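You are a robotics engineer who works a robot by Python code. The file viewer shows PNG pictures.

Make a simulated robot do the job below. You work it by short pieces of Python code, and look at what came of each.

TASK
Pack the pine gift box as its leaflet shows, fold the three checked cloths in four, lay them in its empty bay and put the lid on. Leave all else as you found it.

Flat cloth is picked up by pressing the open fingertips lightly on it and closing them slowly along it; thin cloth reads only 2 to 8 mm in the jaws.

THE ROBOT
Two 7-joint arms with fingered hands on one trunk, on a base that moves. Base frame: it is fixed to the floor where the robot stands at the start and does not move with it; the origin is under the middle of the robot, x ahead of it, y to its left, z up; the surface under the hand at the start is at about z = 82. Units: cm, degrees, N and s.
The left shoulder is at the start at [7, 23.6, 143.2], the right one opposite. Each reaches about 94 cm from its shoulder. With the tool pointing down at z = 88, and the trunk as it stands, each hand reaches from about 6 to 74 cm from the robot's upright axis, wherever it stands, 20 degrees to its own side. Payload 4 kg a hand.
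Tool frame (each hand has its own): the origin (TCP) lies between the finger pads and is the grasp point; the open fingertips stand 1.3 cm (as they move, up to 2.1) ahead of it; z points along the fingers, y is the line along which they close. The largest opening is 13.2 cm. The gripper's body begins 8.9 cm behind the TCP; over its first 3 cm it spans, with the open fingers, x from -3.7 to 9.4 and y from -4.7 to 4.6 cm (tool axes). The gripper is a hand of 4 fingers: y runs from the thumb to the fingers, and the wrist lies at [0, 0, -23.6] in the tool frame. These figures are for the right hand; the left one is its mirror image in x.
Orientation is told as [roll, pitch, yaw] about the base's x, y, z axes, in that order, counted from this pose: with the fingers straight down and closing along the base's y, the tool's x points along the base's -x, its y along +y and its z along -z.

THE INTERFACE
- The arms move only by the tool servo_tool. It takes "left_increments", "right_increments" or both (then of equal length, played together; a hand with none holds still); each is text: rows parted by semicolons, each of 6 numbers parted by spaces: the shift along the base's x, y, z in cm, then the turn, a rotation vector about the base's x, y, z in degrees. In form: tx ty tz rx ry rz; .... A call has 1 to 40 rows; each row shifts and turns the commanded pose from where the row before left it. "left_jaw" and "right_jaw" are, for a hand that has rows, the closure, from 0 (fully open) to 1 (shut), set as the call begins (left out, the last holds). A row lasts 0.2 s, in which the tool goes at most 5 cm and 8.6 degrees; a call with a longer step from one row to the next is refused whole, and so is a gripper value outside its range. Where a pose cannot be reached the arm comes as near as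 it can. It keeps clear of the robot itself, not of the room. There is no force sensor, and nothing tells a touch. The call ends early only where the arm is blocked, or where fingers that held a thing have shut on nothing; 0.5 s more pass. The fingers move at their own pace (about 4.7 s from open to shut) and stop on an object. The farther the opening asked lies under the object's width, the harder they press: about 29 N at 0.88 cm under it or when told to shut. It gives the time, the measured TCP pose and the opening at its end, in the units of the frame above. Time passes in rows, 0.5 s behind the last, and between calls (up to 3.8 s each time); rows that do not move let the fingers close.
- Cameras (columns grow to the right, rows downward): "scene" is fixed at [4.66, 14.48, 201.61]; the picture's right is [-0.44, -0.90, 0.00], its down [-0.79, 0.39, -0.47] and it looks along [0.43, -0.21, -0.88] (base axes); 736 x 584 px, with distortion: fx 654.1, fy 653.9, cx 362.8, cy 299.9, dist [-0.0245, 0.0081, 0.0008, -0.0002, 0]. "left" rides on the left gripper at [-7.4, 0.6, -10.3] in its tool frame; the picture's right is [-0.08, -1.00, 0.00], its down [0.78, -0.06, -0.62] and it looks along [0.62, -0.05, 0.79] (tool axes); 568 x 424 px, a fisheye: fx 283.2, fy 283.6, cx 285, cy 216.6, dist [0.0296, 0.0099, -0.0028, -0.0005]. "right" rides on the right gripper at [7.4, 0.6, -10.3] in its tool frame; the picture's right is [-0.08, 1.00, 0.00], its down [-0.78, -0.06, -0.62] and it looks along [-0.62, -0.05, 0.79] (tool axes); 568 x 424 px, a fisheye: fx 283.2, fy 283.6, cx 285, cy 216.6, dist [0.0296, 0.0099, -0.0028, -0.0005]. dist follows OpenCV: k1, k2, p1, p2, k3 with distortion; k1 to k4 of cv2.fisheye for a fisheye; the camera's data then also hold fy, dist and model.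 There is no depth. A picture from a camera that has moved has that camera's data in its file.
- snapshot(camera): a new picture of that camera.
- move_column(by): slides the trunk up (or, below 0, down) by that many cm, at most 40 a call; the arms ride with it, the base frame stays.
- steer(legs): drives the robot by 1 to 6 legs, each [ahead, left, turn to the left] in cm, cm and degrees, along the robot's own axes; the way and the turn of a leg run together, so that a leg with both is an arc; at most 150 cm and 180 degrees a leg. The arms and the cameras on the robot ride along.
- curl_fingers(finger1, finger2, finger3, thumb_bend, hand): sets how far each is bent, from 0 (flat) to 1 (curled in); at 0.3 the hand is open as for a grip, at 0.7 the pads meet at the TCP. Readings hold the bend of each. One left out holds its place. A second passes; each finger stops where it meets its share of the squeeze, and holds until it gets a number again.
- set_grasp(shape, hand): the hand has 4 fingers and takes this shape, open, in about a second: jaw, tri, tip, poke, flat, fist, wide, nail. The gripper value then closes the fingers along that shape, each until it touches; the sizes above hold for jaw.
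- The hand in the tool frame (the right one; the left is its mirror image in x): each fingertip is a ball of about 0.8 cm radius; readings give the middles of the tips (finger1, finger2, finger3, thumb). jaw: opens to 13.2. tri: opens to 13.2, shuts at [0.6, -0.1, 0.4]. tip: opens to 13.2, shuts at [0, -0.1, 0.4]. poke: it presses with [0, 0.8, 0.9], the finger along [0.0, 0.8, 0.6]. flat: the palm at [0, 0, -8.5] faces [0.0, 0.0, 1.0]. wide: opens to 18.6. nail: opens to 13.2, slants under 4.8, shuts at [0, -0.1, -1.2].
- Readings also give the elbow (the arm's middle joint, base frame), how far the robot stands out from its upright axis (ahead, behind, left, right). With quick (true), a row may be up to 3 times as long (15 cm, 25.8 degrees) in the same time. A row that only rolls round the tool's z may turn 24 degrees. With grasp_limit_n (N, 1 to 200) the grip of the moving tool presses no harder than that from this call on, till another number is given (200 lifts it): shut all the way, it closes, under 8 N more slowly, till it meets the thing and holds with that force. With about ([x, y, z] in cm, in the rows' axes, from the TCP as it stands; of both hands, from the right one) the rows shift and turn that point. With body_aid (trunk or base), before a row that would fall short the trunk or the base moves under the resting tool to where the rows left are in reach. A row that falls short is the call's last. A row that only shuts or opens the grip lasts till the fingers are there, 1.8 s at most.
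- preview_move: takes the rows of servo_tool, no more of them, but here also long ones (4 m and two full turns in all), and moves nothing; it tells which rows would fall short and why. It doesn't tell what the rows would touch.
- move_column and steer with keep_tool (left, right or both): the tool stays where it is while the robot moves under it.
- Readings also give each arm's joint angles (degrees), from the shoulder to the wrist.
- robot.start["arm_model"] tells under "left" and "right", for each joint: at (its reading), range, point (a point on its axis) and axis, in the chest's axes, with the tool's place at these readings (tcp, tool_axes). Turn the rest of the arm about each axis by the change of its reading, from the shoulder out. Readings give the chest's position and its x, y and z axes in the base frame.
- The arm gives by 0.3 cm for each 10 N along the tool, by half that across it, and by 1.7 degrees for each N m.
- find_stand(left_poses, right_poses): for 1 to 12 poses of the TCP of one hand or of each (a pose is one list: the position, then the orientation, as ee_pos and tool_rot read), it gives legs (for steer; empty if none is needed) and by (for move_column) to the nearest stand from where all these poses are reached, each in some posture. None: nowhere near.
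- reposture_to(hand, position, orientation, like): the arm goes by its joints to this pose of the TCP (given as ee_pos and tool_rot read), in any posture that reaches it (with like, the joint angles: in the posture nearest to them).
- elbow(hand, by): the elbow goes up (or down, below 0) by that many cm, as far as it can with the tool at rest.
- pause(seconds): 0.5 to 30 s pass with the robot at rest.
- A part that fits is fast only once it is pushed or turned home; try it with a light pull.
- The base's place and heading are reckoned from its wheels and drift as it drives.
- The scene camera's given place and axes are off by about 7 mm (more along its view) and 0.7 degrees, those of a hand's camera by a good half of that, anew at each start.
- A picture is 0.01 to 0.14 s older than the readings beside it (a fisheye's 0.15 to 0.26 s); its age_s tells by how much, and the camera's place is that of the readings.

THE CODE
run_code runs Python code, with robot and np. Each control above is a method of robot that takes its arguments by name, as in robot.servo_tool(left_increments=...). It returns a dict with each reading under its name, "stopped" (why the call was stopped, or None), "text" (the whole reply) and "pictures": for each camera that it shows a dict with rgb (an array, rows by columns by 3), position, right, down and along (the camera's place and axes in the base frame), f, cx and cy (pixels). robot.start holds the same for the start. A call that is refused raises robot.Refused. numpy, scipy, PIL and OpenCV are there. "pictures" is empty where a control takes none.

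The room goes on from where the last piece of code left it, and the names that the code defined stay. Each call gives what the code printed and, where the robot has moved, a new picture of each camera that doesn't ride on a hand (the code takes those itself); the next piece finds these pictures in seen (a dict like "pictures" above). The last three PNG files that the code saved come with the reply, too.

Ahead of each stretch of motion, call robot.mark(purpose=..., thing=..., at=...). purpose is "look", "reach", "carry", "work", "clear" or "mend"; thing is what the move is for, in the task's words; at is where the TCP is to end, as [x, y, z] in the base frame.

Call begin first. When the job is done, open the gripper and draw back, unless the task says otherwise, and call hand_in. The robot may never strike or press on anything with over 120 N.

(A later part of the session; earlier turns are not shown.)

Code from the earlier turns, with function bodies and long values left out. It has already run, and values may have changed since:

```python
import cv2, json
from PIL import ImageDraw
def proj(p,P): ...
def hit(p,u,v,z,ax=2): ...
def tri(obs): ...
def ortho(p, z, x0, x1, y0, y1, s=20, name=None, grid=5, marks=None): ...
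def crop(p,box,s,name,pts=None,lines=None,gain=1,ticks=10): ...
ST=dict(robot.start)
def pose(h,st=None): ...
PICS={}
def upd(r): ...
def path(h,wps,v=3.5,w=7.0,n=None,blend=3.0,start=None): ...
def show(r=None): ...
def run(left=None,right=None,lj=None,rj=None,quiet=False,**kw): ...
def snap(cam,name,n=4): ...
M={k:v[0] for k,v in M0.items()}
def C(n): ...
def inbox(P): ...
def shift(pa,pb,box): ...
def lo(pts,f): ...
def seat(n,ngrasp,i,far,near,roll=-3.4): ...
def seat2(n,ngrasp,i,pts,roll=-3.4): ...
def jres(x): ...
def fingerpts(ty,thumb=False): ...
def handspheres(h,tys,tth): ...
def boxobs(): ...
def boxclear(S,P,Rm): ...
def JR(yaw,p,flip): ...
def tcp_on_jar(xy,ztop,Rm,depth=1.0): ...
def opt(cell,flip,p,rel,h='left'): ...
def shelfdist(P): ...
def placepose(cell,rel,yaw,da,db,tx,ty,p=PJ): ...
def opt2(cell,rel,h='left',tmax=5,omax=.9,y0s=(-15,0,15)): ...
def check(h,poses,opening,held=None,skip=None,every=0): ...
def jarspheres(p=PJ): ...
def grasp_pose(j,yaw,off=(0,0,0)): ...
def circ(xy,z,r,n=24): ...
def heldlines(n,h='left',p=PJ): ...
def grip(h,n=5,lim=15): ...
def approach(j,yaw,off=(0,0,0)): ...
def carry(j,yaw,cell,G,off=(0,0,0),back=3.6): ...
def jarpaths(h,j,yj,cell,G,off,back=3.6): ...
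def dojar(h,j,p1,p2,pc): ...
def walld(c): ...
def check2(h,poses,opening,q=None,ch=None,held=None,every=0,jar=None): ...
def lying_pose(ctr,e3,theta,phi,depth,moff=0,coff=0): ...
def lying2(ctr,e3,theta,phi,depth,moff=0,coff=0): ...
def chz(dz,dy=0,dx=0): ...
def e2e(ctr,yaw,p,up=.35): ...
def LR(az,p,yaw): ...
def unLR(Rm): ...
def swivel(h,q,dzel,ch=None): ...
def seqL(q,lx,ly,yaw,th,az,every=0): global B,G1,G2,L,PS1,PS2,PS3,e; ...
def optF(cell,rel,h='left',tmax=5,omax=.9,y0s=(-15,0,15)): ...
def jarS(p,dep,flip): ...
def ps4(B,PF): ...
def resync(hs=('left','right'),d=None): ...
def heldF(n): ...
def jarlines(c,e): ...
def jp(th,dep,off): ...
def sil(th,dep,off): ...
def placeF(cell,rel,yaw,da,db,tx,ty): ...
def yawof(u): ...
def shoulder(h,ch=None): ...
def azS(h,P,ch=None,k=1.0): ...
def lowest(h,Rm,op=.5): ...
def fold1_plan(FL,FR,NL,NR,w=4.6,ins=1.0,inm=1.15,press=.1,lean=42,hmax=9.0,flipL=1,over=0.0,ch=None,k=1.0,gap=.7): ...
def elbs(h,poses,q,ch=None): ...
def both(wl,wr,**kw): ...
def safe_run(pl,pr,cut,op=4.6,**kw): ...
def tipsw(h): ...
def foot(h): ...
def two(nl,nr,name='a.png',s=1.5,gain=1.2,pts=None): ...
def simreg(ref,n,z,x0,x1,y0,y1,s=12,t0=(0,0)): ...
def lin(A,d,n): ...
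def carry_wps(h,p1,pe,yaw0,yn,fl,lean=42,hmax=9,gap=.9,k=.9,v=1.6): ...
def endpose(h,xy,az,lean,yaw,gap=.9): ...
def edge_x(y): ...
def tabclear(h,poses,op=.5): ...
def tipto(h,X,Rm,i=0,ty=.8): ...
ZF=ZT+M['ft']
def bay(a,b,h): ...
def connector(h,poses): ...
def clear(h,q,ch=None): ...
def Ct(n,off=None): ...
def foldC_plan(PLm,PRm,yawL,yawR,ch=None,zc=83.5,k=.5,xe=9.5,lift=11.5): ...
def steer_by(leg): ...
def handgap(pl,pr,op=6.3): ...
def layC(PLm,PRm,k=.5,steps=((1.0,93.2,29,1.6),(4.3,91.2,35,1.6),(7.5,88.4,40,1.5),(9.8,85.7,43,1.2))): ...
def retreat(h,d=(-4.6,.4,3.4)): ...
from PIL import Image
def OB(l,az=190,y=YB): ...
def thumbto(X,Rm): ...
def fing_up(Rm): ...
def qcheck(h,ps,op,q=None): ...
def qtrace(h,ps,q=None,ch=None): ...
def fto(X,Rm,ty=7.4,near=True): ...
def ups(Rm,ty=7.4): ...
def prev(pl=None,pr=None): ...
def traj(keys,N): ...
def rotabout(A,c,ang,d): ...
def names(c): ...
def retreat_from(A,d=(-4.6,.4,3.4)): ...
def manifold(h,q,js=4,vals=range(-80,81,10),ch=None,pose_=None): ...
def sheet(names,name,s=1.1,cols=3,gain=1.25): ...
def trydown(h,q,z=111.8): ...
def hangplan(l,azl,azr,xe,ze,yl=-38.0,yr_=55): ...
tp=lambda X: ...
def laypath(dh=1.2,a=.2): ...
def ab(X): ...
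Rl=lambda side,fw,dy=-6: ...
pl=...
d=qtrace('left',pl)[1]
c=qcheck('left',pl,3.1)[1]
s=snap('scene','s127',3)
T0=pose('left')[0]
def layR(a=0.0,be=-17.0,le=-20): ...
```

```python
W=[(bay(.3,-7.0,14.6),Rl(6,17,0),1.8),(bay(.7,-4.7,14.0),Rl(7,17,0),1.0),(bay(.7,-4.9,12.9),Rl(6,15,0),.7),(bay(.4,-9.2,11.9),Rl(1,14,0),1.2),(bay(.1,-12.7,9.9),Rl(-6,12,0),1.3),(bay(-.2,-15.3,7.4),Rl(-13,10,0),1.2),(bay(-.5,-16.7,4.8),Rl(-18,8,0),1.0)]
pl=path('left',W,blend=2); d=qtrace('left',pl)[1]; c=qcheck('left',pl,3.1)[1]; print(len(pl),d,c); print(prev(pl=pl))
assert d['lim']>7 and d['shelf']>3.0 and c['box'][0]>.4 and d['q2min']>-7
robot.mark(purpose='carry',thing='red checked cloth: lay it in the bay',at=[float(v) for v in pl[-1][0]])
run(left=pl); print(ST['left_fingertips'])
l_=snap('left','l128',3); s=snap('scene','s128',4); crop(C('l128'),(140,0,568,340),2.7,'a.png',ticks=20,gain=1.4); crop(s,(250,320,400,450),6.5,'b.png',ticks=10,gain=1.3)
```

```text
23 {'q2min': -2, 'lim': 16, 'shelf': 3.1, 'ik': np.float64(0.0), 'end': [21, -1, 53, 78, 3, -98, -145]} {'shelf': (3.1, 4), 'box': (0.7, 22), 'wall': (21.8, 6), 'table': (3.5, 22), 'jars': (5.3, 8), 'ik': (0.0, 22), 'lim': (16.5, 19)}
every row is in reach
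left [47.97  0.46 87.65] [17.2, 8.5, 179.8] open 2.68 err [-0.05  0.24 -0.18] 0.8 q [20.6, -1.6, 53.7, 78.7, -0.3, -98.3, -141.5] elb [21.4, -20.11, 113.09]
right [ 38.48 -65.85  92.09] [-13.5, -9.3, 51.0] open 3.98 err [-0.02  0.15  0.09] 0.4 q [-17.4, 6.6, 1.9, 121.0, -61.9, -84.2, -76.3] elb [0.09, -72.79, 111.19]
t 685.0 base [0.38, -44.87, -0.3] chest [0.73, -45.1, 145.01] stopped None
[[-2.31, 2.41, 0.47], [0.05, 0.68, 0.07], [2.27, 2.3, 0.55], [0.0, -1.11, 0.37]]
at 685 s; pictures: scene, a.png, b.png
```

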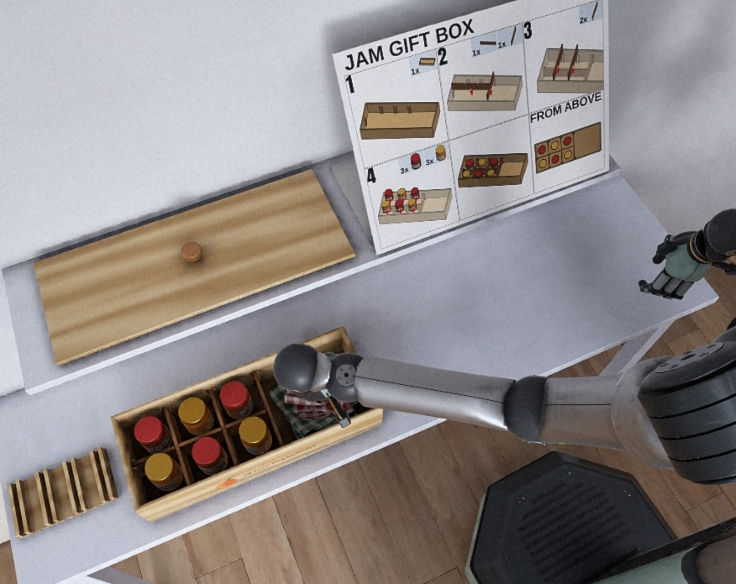

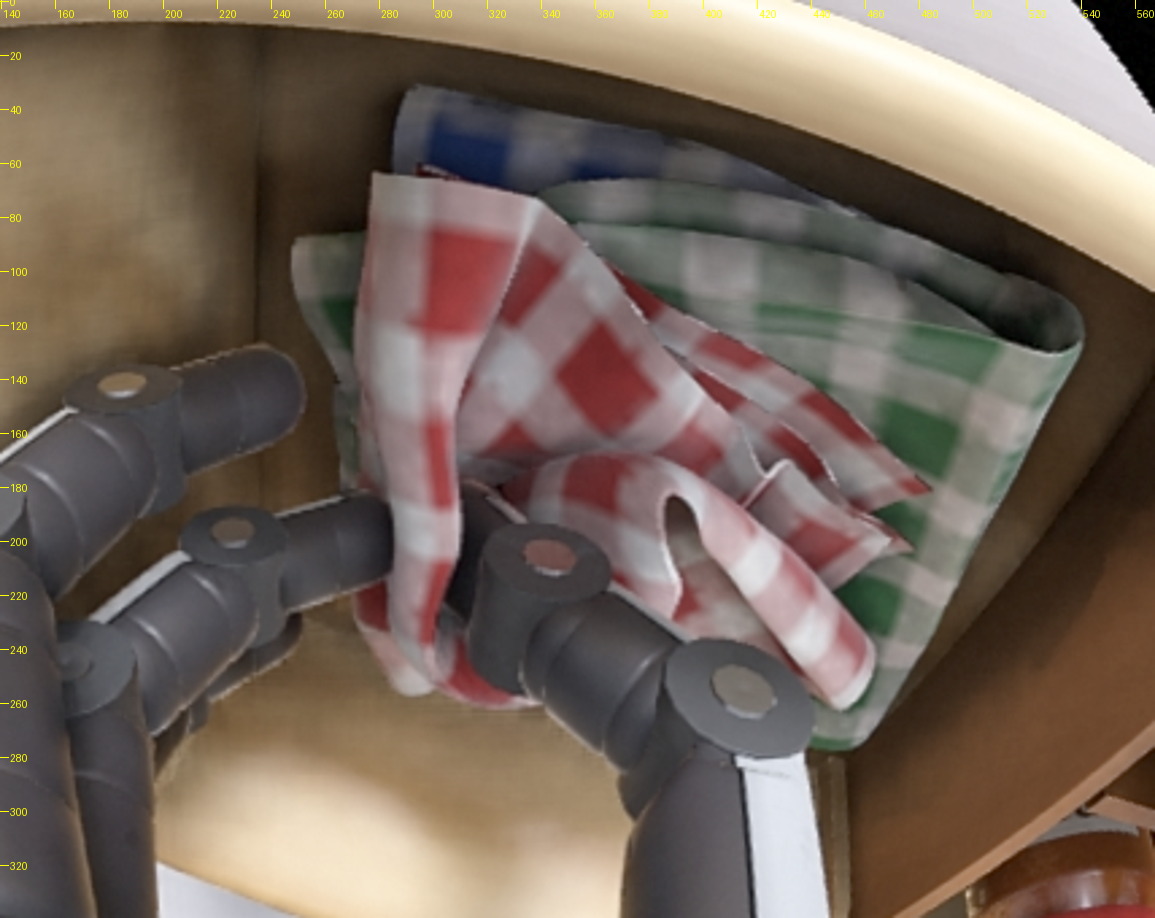

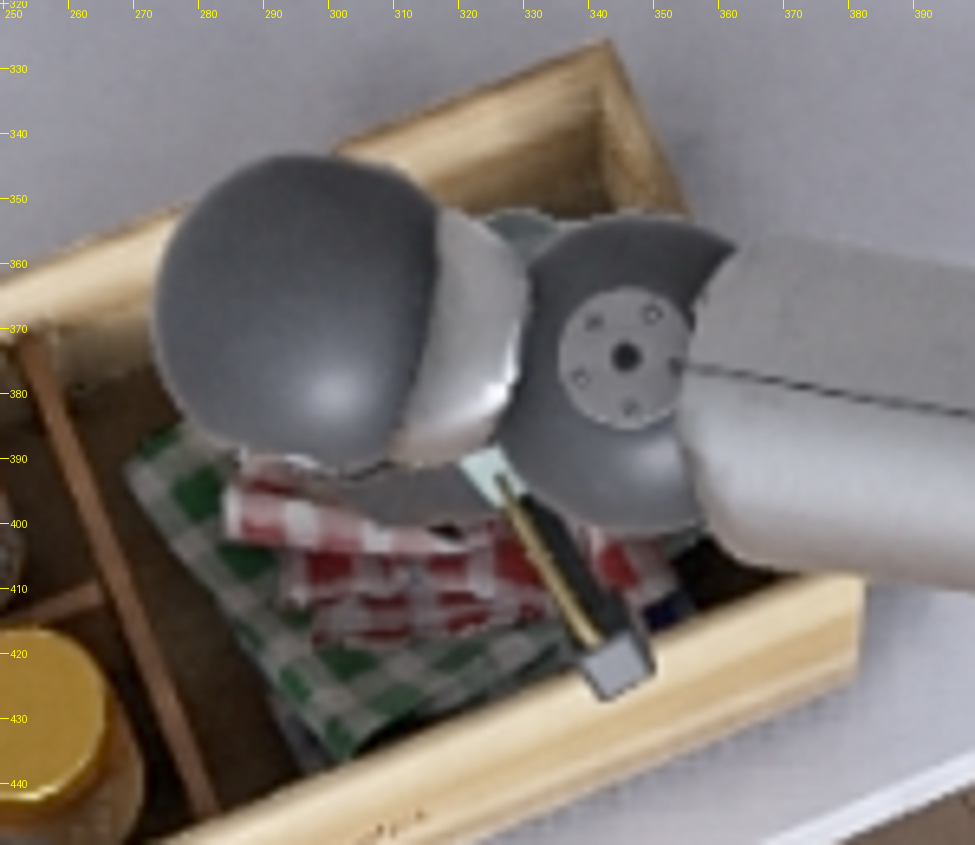

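```python
robot.mark(purpose='clear',thing='red checked cloth',at=[float(v) for v in bay(-1.5,-17,12)])
upd(robot.curl_fingers(finger2=.65,thumb_bend=.63,hand='left'))
pl=path('left',[(bay(-.6,-16.9,7.5),Rl(-14,9,0),1.0),(bay(-1.2,-17.5,12.0),Rl(4,13,0),1.4)],blend=2); d=qtrace('left',pl)[1]; c=qcheck('left',pl,3.1)[1]; print(len(pl),d,c)
assert d['lim']>7 and d['shelf']>3.0 and c['box'][0]>.3 and d['q2min']>-7
run(left=pl)
l_=snap('left','l129',6); s=snap('scene','s129',8); crop(C('l129'),(200,10,460,230),4.4,'a.png',ticks=20,gain=1.3); crop(s,(255,345,375,445),9,'b.png',ticks=10,gain=1.3)
```

```text
8 {'q2min': -4, 'lim': 15, 'shelf': 5.2, 'ik': np.float64(0.0), 'end': [4, -2, 32, 105, 2, -94, -127]} {'shelf': (5.2, 2), 'box': (0.5, 2), 'wall': (22.9, 0), 'table': (3.8, 0), 'jars': (7.3, 0), 'ik': (0.0, 7), 'q6': (100, 2), 'lim': (15.4, 2)}
left [47.21 -0.32 94.9 ] [-5.1, 12.6, 176.2] open 3.5 err [-0.06  0.22 -0.13] 0.6 q [2.8, -1.0, 29.9, 105.1, 7.3, -93.7, -130.5] elb [11.89, -20.69, 110.5]
right [ 38.48 -65.87  92.1 ] [-13.5, -9.4, 51.0] open 3.98 err [-0.02  0.13  0.1 ] 0.4 q [-17.3, 6.7, 1.7, 120.9, -61.8, -84.1, -76.1] elb [0.1, -72.9, 111.19]
t 688.4 base [0.38, -44.87, -0.3] chest [0.66, -45.13, 145.09] stopped None
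at 688 s; pictures: scene, a.png, b.png
```

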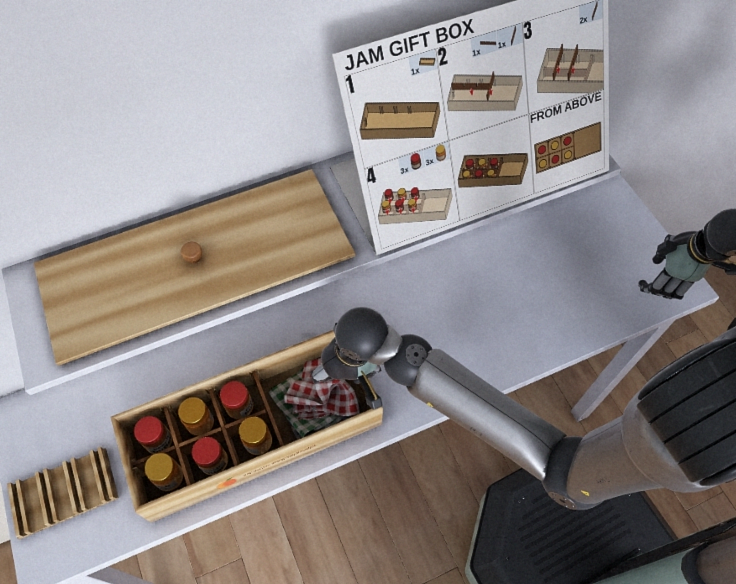

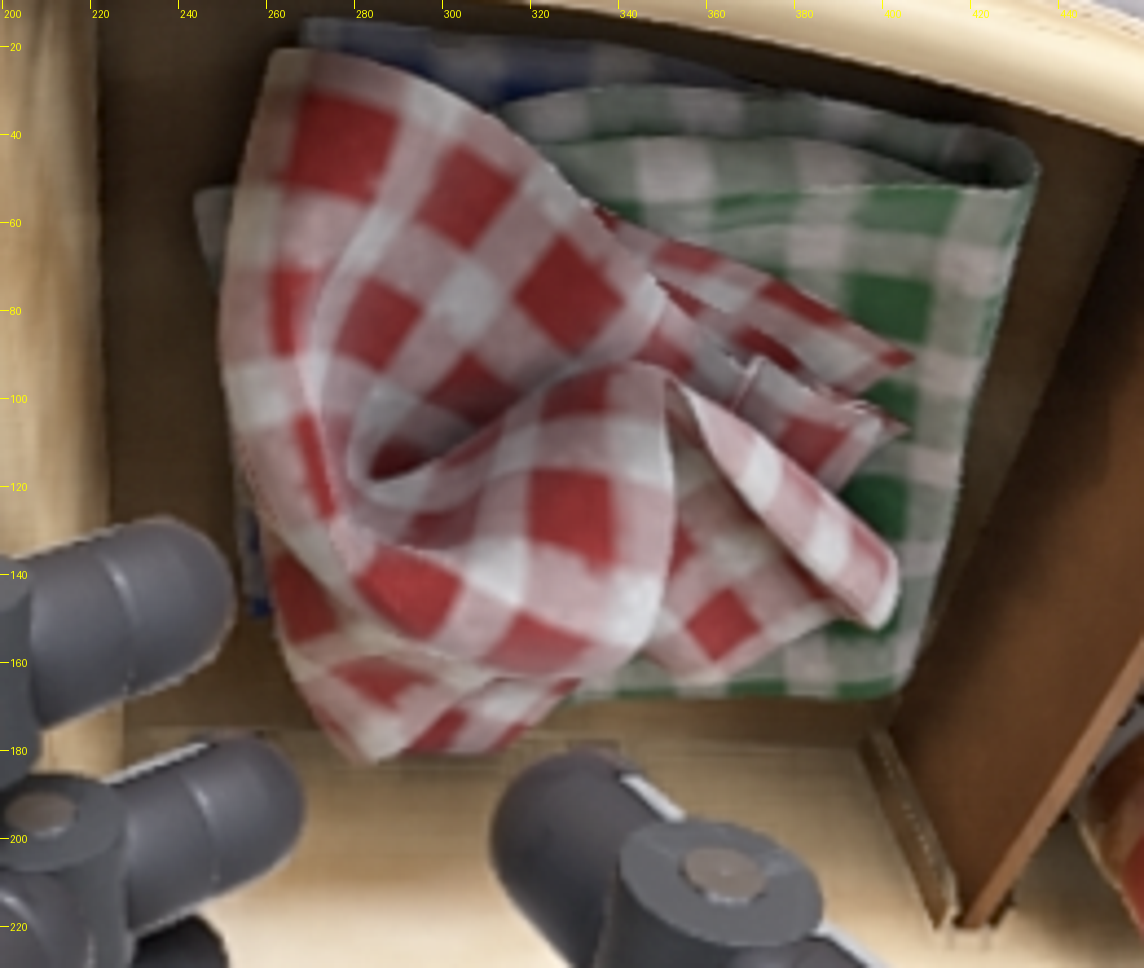

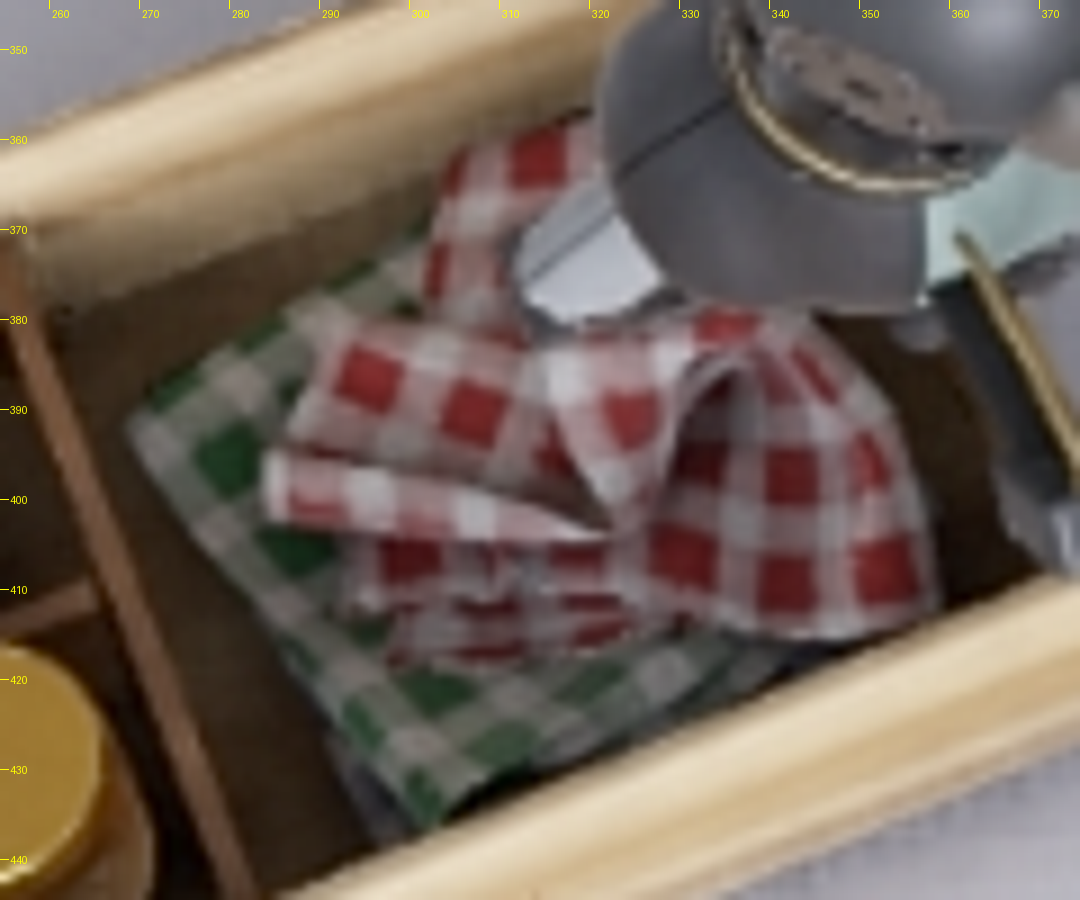

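```python
ps_=dict(C('s129')); 
# register the scene camera to the left one on the green cloth's corners
for n,a_,b_ in (('green FL',(406,166),(268.5,392)),('green NL',(435,48),(303,436))):
    for dx in (0,.6,1.2):
        p=dict(ps_); p['position']=p['position']+[dx,0,0]; X,e=tri([(C('l129'),*a_),(p,*b_)]); print(n,dx,ab(X),e,end=' | ')
    print()
ps_['position']=ps_['position']+[.8,0,0]
for n,a_,b_ in (('C',(346,143),(317,386)),('V',(351,94),(323,404)),('tube end',(402,143),(284,398)),('kink',(277,133),(339,380)),('ridge near',(262,22),(359,412)),('BR',(407,91),(297,418)),('D2',(405,107),(292,411)),('bot FL',(360,163),(291,381)),('red on cone',(329,123),(325,392)),('red ridge 4',(292,145),(335,381))):
    X,e=tri([(C('l129'),*a_),(ps_,*b_)]); print(n,ab(X),e)
```

```text
green FL 0 [ 4.4 -5.1  2.2] [0.21, 0.21] | green FL 0.6 [ 4.9 -5.   1.9] [0.03, 0.03] | green FL 1.2 [ 5.4 -4.8  1.7] [0.26, 0.26] | 
green NL 0 [-6.7 -7.9  3.5] [0.09, 0.09] | green NL 0.6 [-6.5 -7.9  3.6] [0.2, 0.2] | green NL 1.2 [-6.2 -7.9  3.7] [0.48, 0.48] | 
C [  0.5 -13.2   5.8] [0.53, 0.53]
V [ -2.7 -13.2   4.8] [0.35, 0.35]
tube end [ 2.1 -7.1  2.8] [0.36, 0.36]
kink [  0.9 -17.6   4.1] [0.34, 0.34]
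ridge near [ -7.2 -18.6   6.9] [0.2, 0.2]
BR [-2.4 -8.   2.3] [0.33, 0.33]
D2 [-0.8 -7.6  2.2] [0.46, 0.46]
bot FL [ 5.5 -9.5  1.5] [0.24, 0.24]
red on cone [ -0.7 -14.4   5.1] [0.3, 0.3]
red ridge 4 [  0.3 -16.7   6.1] [0.23, 0.23]
at 688 s; pictures: none, as the robot has not moved
```

```python
for uv,hh in (((262,22),5),((295,27),4),((320,45),3.2),((340,65),2.8),((372,90),2.6),((310,80),2.8),((290,115),2.4),((282,182),2),((315,178),2),((262,145),2.5),((250,80),4)):
    print(uv,ab(hit(C('l129'),*uv,ZF+hh)).tolist(),end=' ')
print()
def hclear(P,Rm,tf,tt,q=None):
    S=handspheres('left',(tf,)*3,tt); q=np.array(ST['left_joint angles'],float) if q is None else q
    return round(float(boxclear(S,P,Rm)),2)
ortho(C('l129'),ZF+3.0,39,59,-6,16,s=45,name='a.png',grid=2,marks=[bay(a_,b_,3) for a_ in (-6,-3,0,3,6) for b_ in (-9,-12,-15,-18,-21)])
```

```text
(262, 22) [-7.0, -18.7, 5.0] (295, 27) [-6.6, -16.9, 4.0] (320, 45) [-5.4, -15.2, 3.2] (340, 65) [-4.1, -13.6, 2.8] (372, 90) [-2.5, -10.9, 2.6] (310, 80) [-2.8, -15.4, 2.8] (290, 115) [0.2, -16.4, 2.4] (282, 182) [7.4, -16.4, 2.0] (315, 178) [6.8, -13.4, 2.0] (262, 145) [2.9, -18.3, 2.5] (250, 80) [-3.2, -19.2, 4.0]
at 688 s; pictures: a.png
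```

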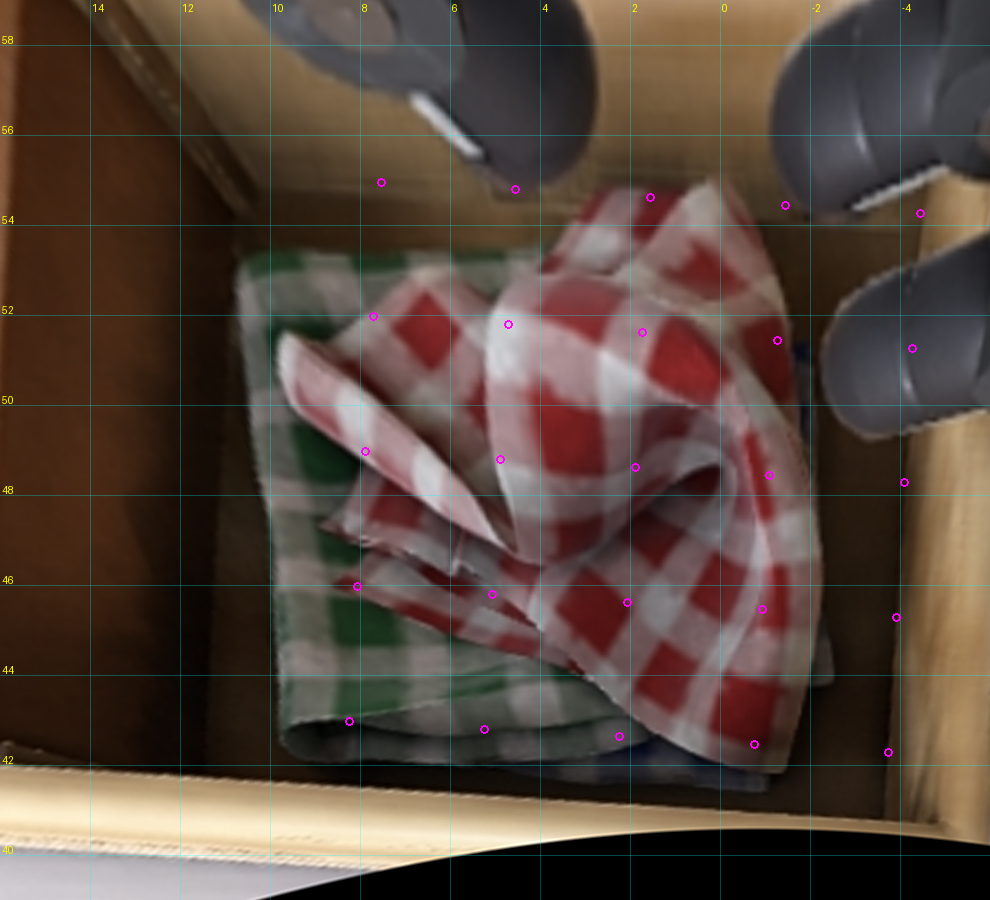

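```python
p=snap('left','l130'); s=snap('scene','s130')
crop(p,(0,0,568,424),2.2,'a.png',ticks=20,gain=1.2)
c=proj(s,bay(0,-13,3)); print(c)
crop(s,(int(c[0])-70,int(c[1])-60,int(c[0])+70,int(c[1])+60),7,'b.png',gain=1.2)
crop(s,(0,0,736,584),1.5,'c.png',ticks=50)
show()
```

```text
[310.52 384.45]
left [47.21 -0.32 94.9 ] [-5.1, 12.6, 176.2] open 3.5 err [-0.06  0.22 -0.13] 0.6 q [2.8, -1.0, 29.9, 105.1, 7.3, -93.7, -130.5] elb [11.89, -20.69, 110.5]
right [ 38.48 -65.87  92.1 ] [-13.5, -9.4, 51.0] open 3.98 err [-0.02  0.13  0.1 ] 0.4 q [-17.3, 6.7, 1.7, 120.9, -61.8, -84.1, -76.1] elb [0.1, -72.9, 111.19]
t 688.4 base [0.38, -44.87, -0.3] chest [0.66, -45.13, 145.09] stopped None
at 688 s; pictures: a.png, b.png, c.png
```

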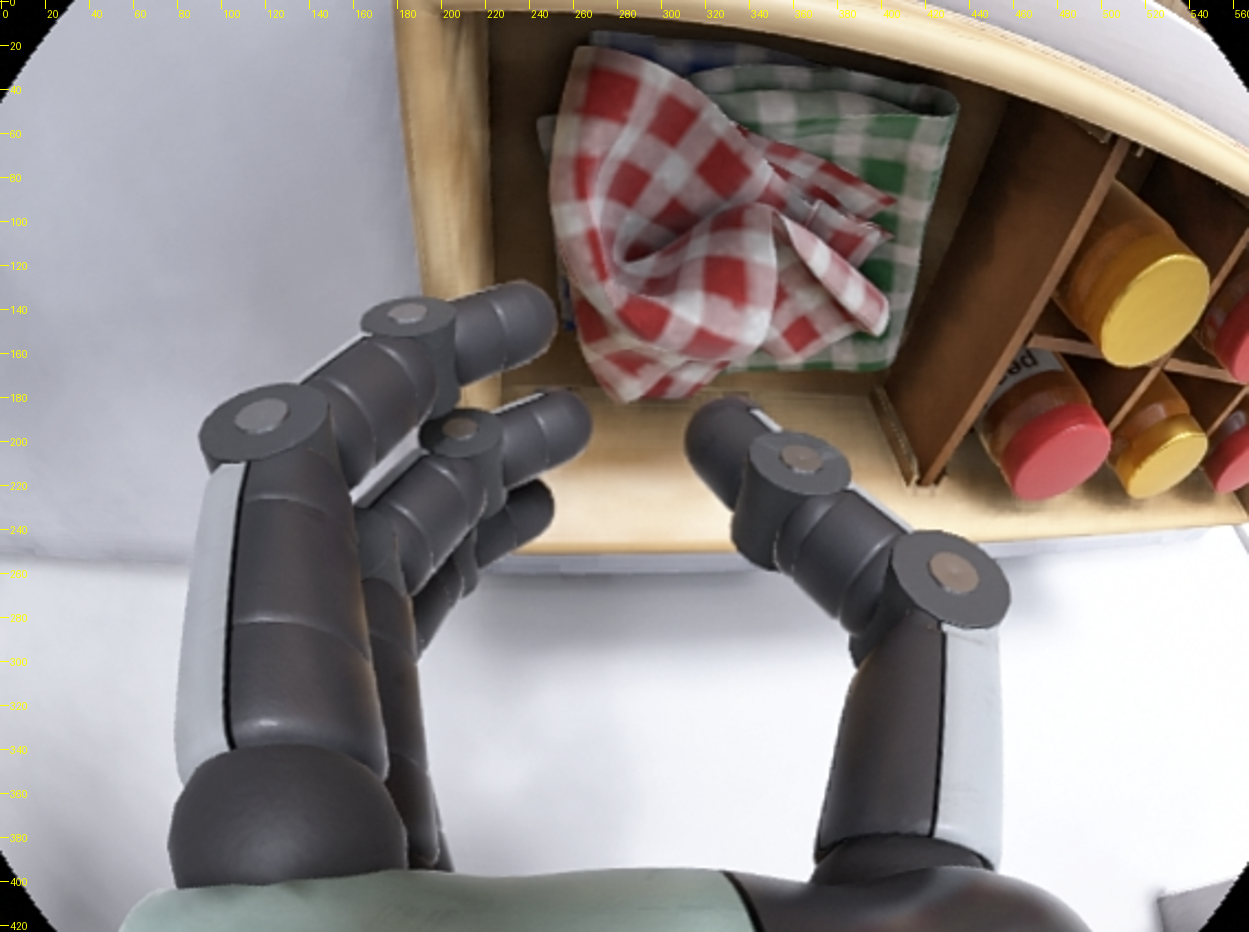

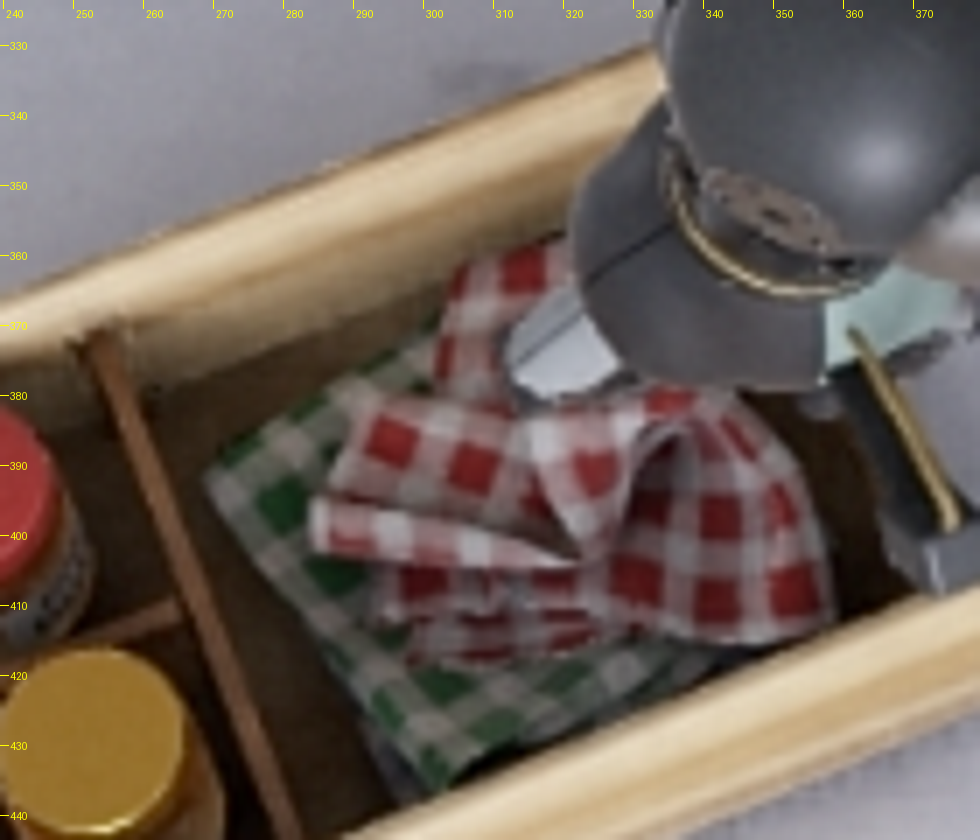

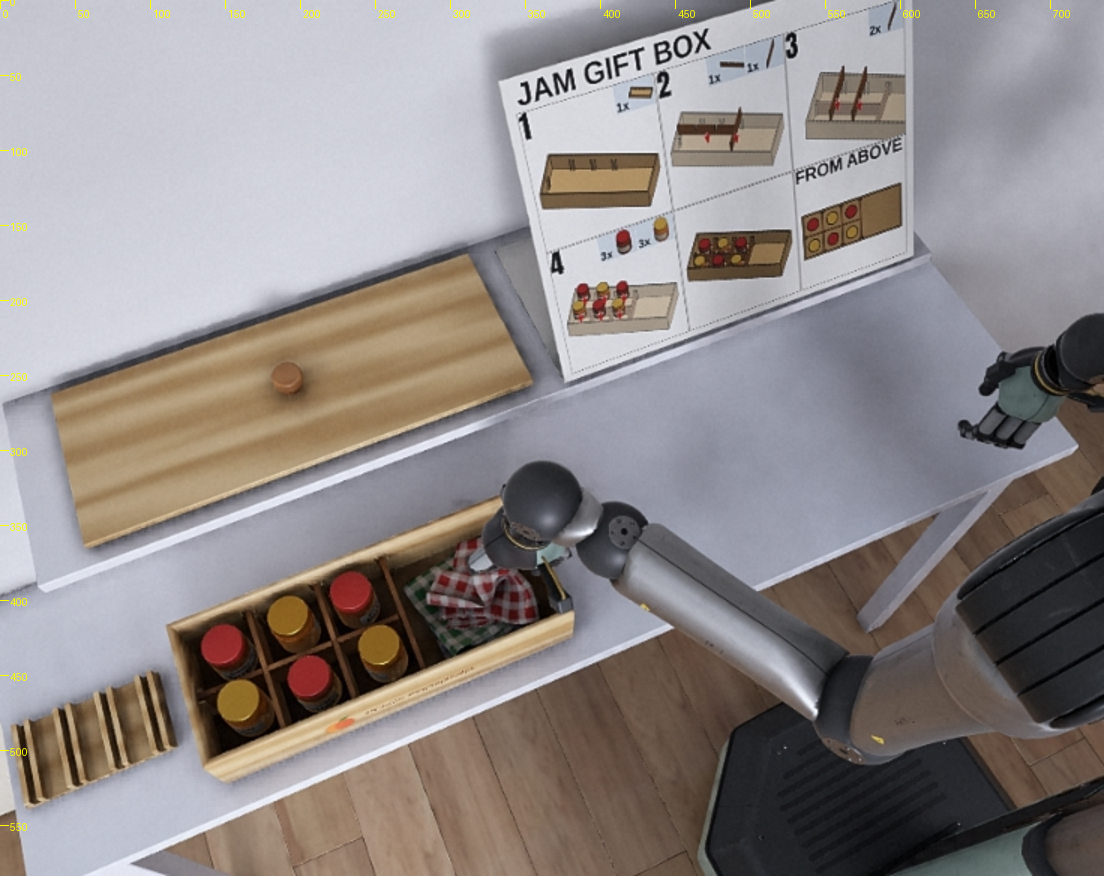

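```python
def bayview(p,h,name,s=40,marks=None,gain=1.3,a0=-10,a1=10,b0=-24,b1=-2):
    As=a1-(np.arange(int((a1-a0)*s))+.5)/s; Bs=b1-(np.arange(int((b1-b0)*s))+.5)/s
    A_,B_=np.meshgrid(As,Bs,indexing='ij')
    O_=np.array(bay(0,0,h)); ea=np.array(bay(1,0,h))-O_; eb=np.array(bay(0,1,h))-O_
    X_=O_+A_[...,None]*ea+B_[...,None]*eb
    uv=proj(p,X_).astype(np.float32)
    im=cv2.remap(p['rgb'],uv[...,0],uv[...,1],cv2.INTER_CUBIC)
    im=np.clip(255*(im/255.)**(1/gain),0,255).astype(np.uint8)
    I=Image.fromarray(im); D=ImageDraw.Draw(I,'RGBA')
    for a in range(a0,a1+1,2):
        D.line([(0,(a1-a)*s),(I.width,(a1-a)*s)],fill=(0,255,255,50)); D.text((2,(a1-a)*s-11),'%g'%a,fill=(255,255,0,255))
    for b in range(b0,b1+1,2):
        D.line([((b1-b)*s,0),((b1-b)*s,I.height)],fill=(0,255,255,50)); D.text(((b1-b)*s+2,2),'%g'%b,fill=(255,255,0,255))
    for m in (marks or []):
        u,v=(b1-m[1])*s,(a1-m[0])*s; D.ellipse([u-5,v-5,u+5,v+5],outline=(255,0,255,255),width=2)
    I.save(name)
bayview(PICS['l130'],3,'a.png',s=48)
bayview(PICS['s130'],3,'b.png',s=48)
crop(PICS['l130'],(230,0,450,200),5,'c.png',gain=1.3)
print(PICS['l130']['position'],ab(PICS['l130']['position']))
```

```text
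[ 37.74  -1.29 103.27] [-10.7 -18.8  20.2]
at 688 s; pictures: a.png, b.png, c.png
```

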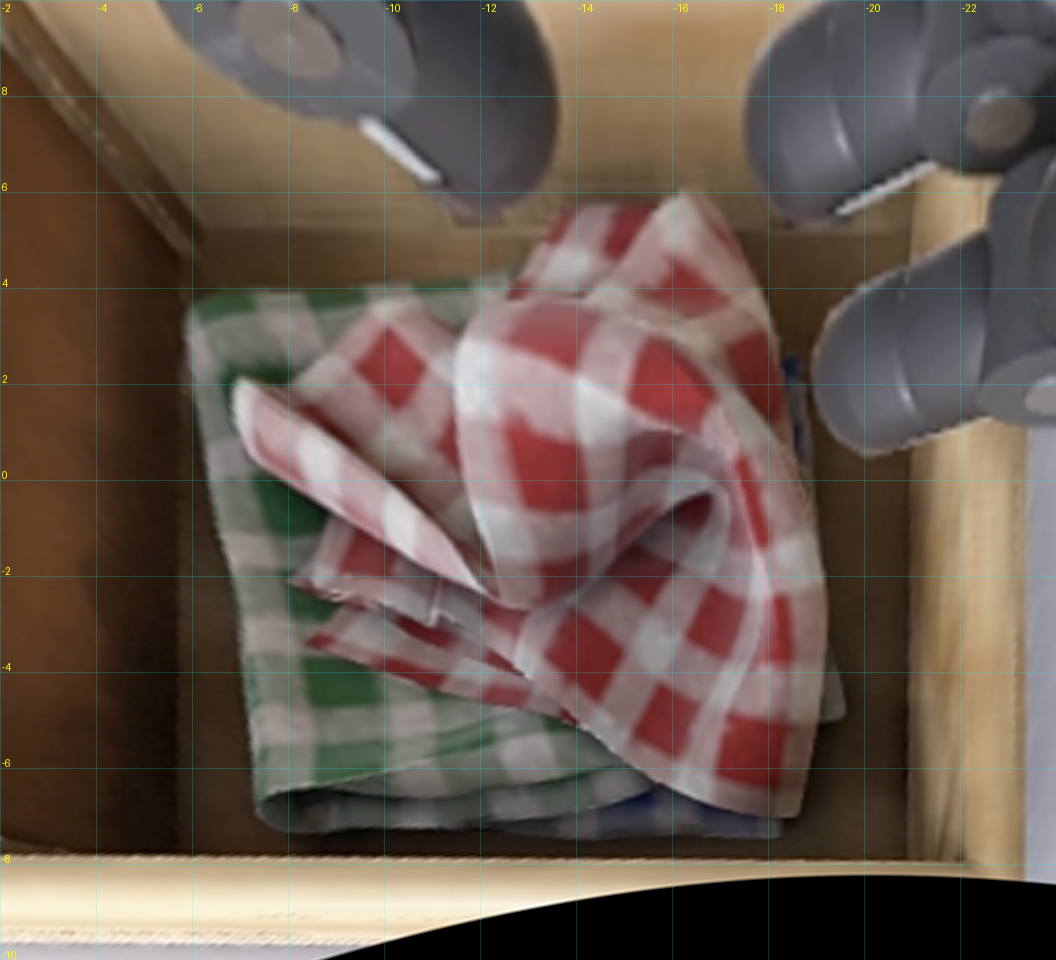

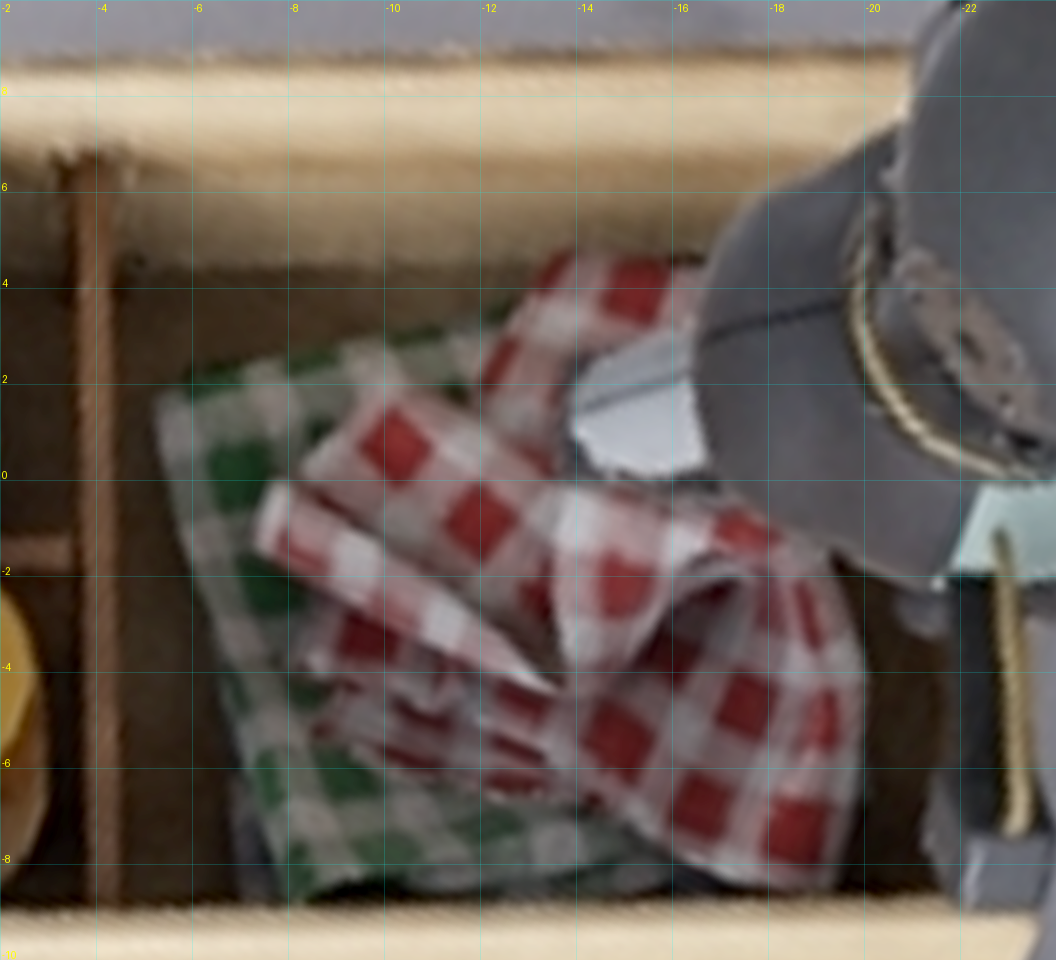

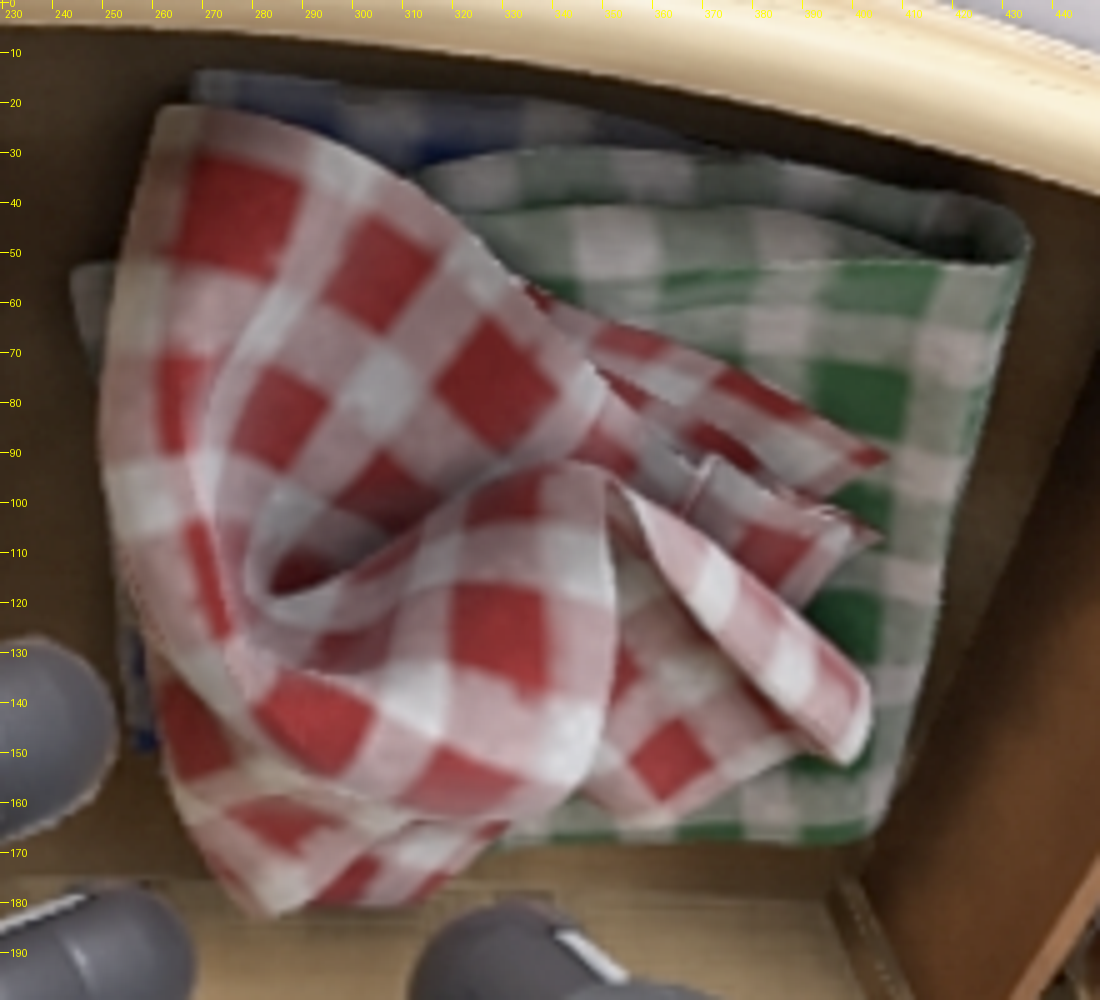

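```python
p=PICS['l130']; s=PICS['s130']
crop(s,(300,360,370,425),14,'a.png',gain=1.3,ticks=5)
crop(p,(240,10,370,190),6,'b.png',gain=1.3,ticks=10)
import inspect
print(M)
```

```text
{'zt': np.float64(82.26409401115083), 'bx': np.float64(49.482313915227145), 'by': np.float64(16.862971130359206), 'byaw': np.float64(-3.31235339801882), 'BL': np.float64(44.93794120500898), 'BW': np.float64(17.96513542727809), 'BH': np.float64(8.800088746239364), 'wt': np.float64(0.7621400156540129), 'rx': np.float64(53.32202973593084), 'ry': np.float64(44.83583606226595), 'ryaw': np.float64(-3.272664777877913), 'dz': np.float64(0.6397540842946841), 'DH': np.float64(5.449189052550332), 'DL': np.float64(16.108345676203662), 'LL': np.float64(24.685587410847553), 'pitch': np.float64(8.706342610994469), 'dt': np.float64(0.5717031227537731), 'y1': np.float64(15.022629034177045), 'y2': np.float64(10.042461029609555), 'y3': np.float64(5.010410643819215), 'x1': np.float64(-0.025072888119846384), 'x2': np.float64(-0.022964289704137997), 'x3': np.float64(0.0008692434455955792), 't1': np.float64(0.5078508269946633), 't2': np.float64(0.7915459476521916), 't3': np.float64(0.26022529261426897), 't4': np.float64(0.0121609269049955), 'g1': np.float64(13.4225797963358), 'gp': np.float64(8.560731596080561), 'gd': np.float64(0.7620303414833635), 'gh': np.float64(6.242296276485201), 'gw': np.float64(1.5676248015001493), 'ft': np.float64(0.7696402928787643)}
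at 688 s; pictures: a.png, b.png
```

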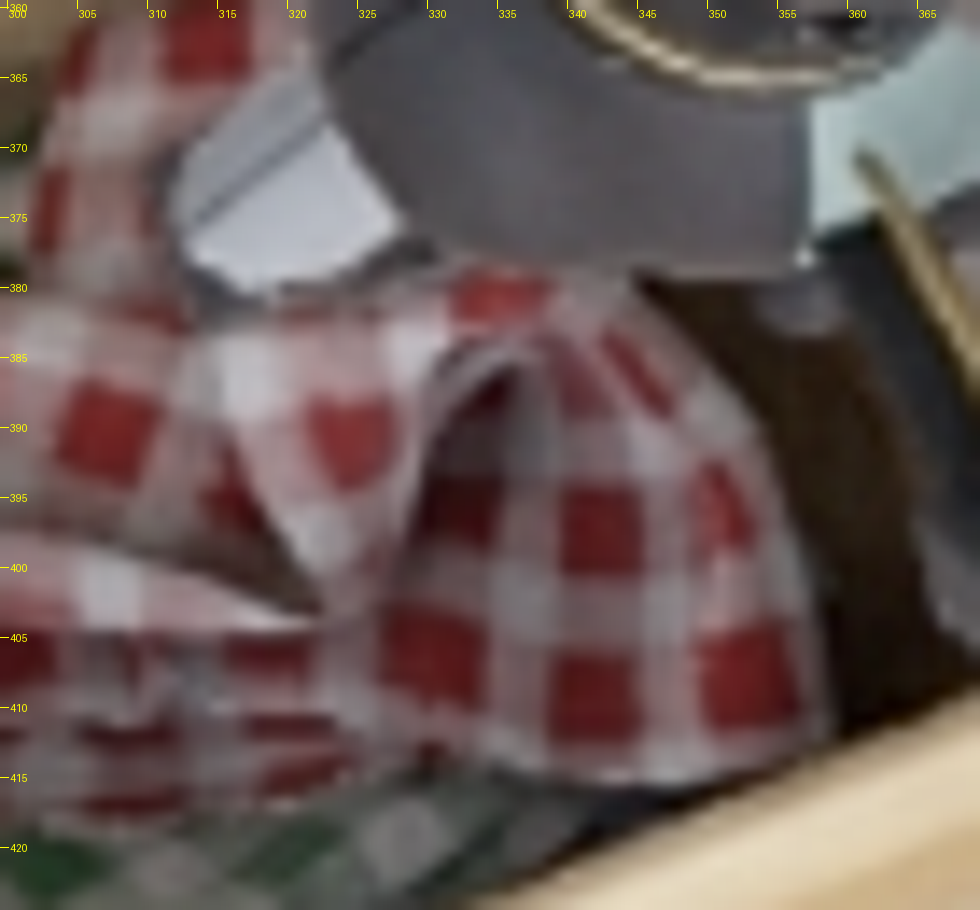

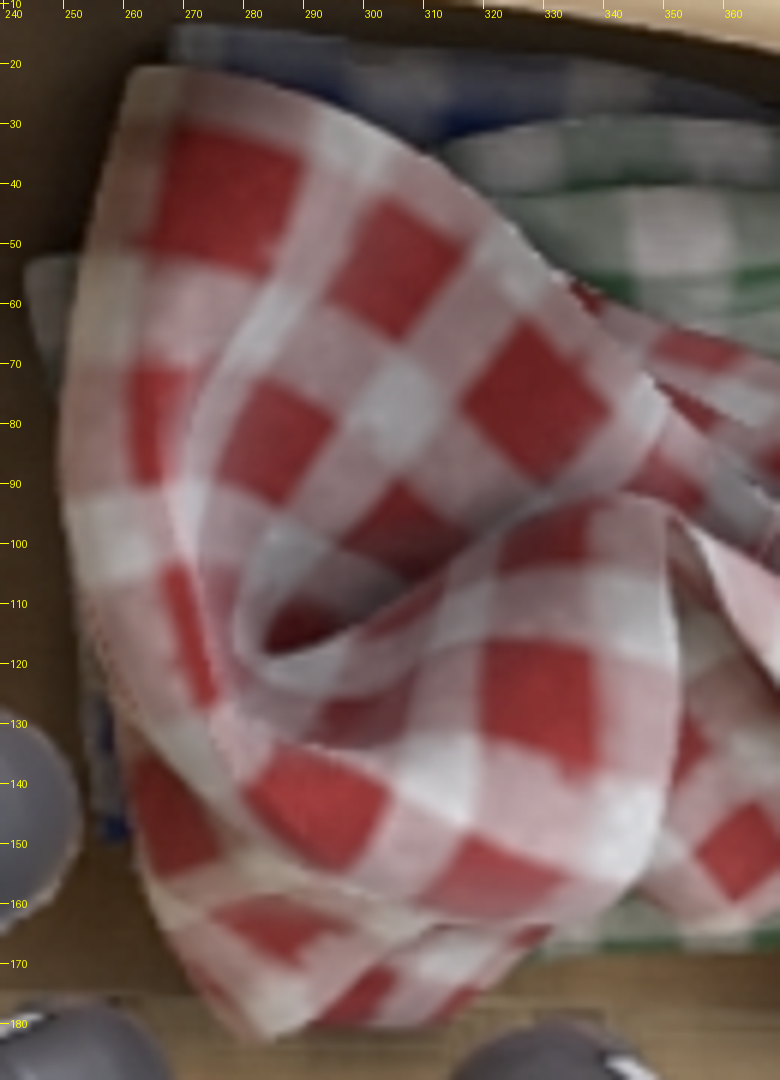

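```python
p=PICS['l130']; s=PICS['s130']
for k in list(PICS)[-10:]:
    q_=PICS[k]; print(k,ab(q_['position']))
pairs={'#1':((277,42),(352.7,407.5)),'#2':((266,80),(351,395.5)),'#3':((271,115),(345,386)),'#4':((292,144),(335,380.5)),
'c2r1':((305,54),(341.7,409)),'c2r2':((285,83),(342,397)),'c3r1':((329,76),(330,406)),'c3r2':((306,99),(331,396.5)),'cone':((330,126),(324.3,391)),'wh':((312,139),(328.7,384.3)),'V':((351,96),(323,403.5)),'pock':((283,118.5),(336,385)),'crest':((258,99),(351,389))}
crop(s,(240,320,400,460),6,'a.png',gain=1.2,lines=[(bay(8.98,-22.47,8.03),bay(8.98,0,8.03)),(bay(-8.98,-22.47,8.03),bay(-8.98,0,8.03)),(bay(-8.98,-22.47,8.03),bay(8.98,-22.47,8.03)),(bay(-8.22,-21.7,8.03),bay(-8.22,0,8.03)),(bay(8.22,-21.7,8.03),bay(8.22,0,8.03)),(bay(8.22,-21.7,0),bay(8.22,0,0))])
for off in ([0,0,0],[.9,0,0],[1.2,0,0]):
    s2=dict(s); s2['position']=s['position']+np.array(off); print(off)
    for k,(a_,b_) in pairs.items():
        X,e=tri([(p,*a_),(s2,*b_)]); print('  ',k,ab(X),e)
```

```text
l126 [-10.7 -14.5  22. ]
s126 [-44.6  -5.  118.6]
l127 [-10.7 -14.6  22. ]
s127 [-44.6  -5.  118.6]
l128 [ -9.4 -14.5  13.5]
s128 [-44.6  -5.  118.6]
l129 [-10.7 -18.8  20.2]
s129 [-44.6  -5.  118.6]
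l130 [-10.7 -18.8  20.2]
s130 [-44.6  -5.  118.6]
[0, 0, 0]
   #1 [ -7.5 -18.1   6.5] [0.8, 0.8]
   #2 [ -7.7 -18.3  12.3] [0.49, 0.49]
   #3 [ -5.6 -18.1  11.3] [0.25, 0.25]
   #4 [ -3.6 -17.   10.2] [0.28, 0.28]
   c2r1 [ -6.7 -16.4   5.5] [0.79, 0.79]
   c2r2 [ -5.7 -17.3   7.7] [0.56, 0.56]
   c3r1 [ -5.4 -14.8   5.4] [0.7, 0.7]
   c3r2 [ -4.1 -15.7   5.9] [0.69, 0.69]
   cone [ -3.6 -14.8   8.1] [0.54, 0.54]
   wh [ -3.3 -15.8   9.1] [0.4, 0.4]
   V [ -5.  -13.7   6.8] [0.7, 0.7]
   pock [ -3.4 -17.1   7.6] [0.36, 0.36]
   crest [ -7.2 -18.6  13.1] [0.24, 0.24]
[0.9, 0, 0]
   #1 [ -7.3 -18.    7. ] [0.37, 0.37]
   #2 [ -6.3 -18.4   9.8] [0.14, 0.14]
   #3 [ -4.  -18.1   9. ] [0.0, 0.0]
   #4 [ -2.2 -16.9   8.7] [0.04, 0.04]
   c2r1 [ -6.2 -16.3   5.4] [0.36, 0.36]
   c2r2 [ -4.6 -17.2   6.1] [0.19, 0.19]
   c3r1 [ -4.8 -14.7   4.9] [0.29, 0.29]
   c3r2 [ -3.1 -15.6   4.6] [0.33, 0.33]
   cone [ -2.7 -14.6   7.1] [0.2, 0.2]
   wh [ -2.1 -15.7   7.9] [0.11, 0.11]
   V [ -4.4 -13.6   6.3] [0.31, 0.31]
   pock [ -2.  -17.1   5.7] [0.09, 0.09]
   crest [ -5.3 -18.7   9.9] [0.02, 0.02]
[1.2, 0, 0]
   #1 [ -7.2 -18.    7.2] [0.23, 0.23]
   #2 [ -5.8 -18.4   9. ] [0.02, 0.02]
   #3 [ -3.5 -18.1   8.2] [0.08, 0.08]
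   #4 [ -1.8 -16.9   8.2] [0.04, 0.04]
   c2r1 [ -6.1 -16.3   5.3] [0.22, 0.22]
   c2r2 [ -4.2 -17.2   5.6] [0.06, 0.06]
   c3r1 [ -4.6 -14.6   4.8] [0.15, 0.15]
   c3r2 [ -2.7 -15.6   4.2] [0.21, 0.21]
   cone [ -2.3 -14.6   6.8] [0.08, 0.08]
   wh [ -1.8 -15.7   7.5] [0.01, 0.01]
   V [ -4.1 -13.5   6.2] [0.17, 0.17]
   pock [ -1.5 -17.1   5. ] [0.0, 0.0]
   crest [ -4.7 -18.8   8.9] [0.1, 0.1]
at 688 s; pictures: a.png
```

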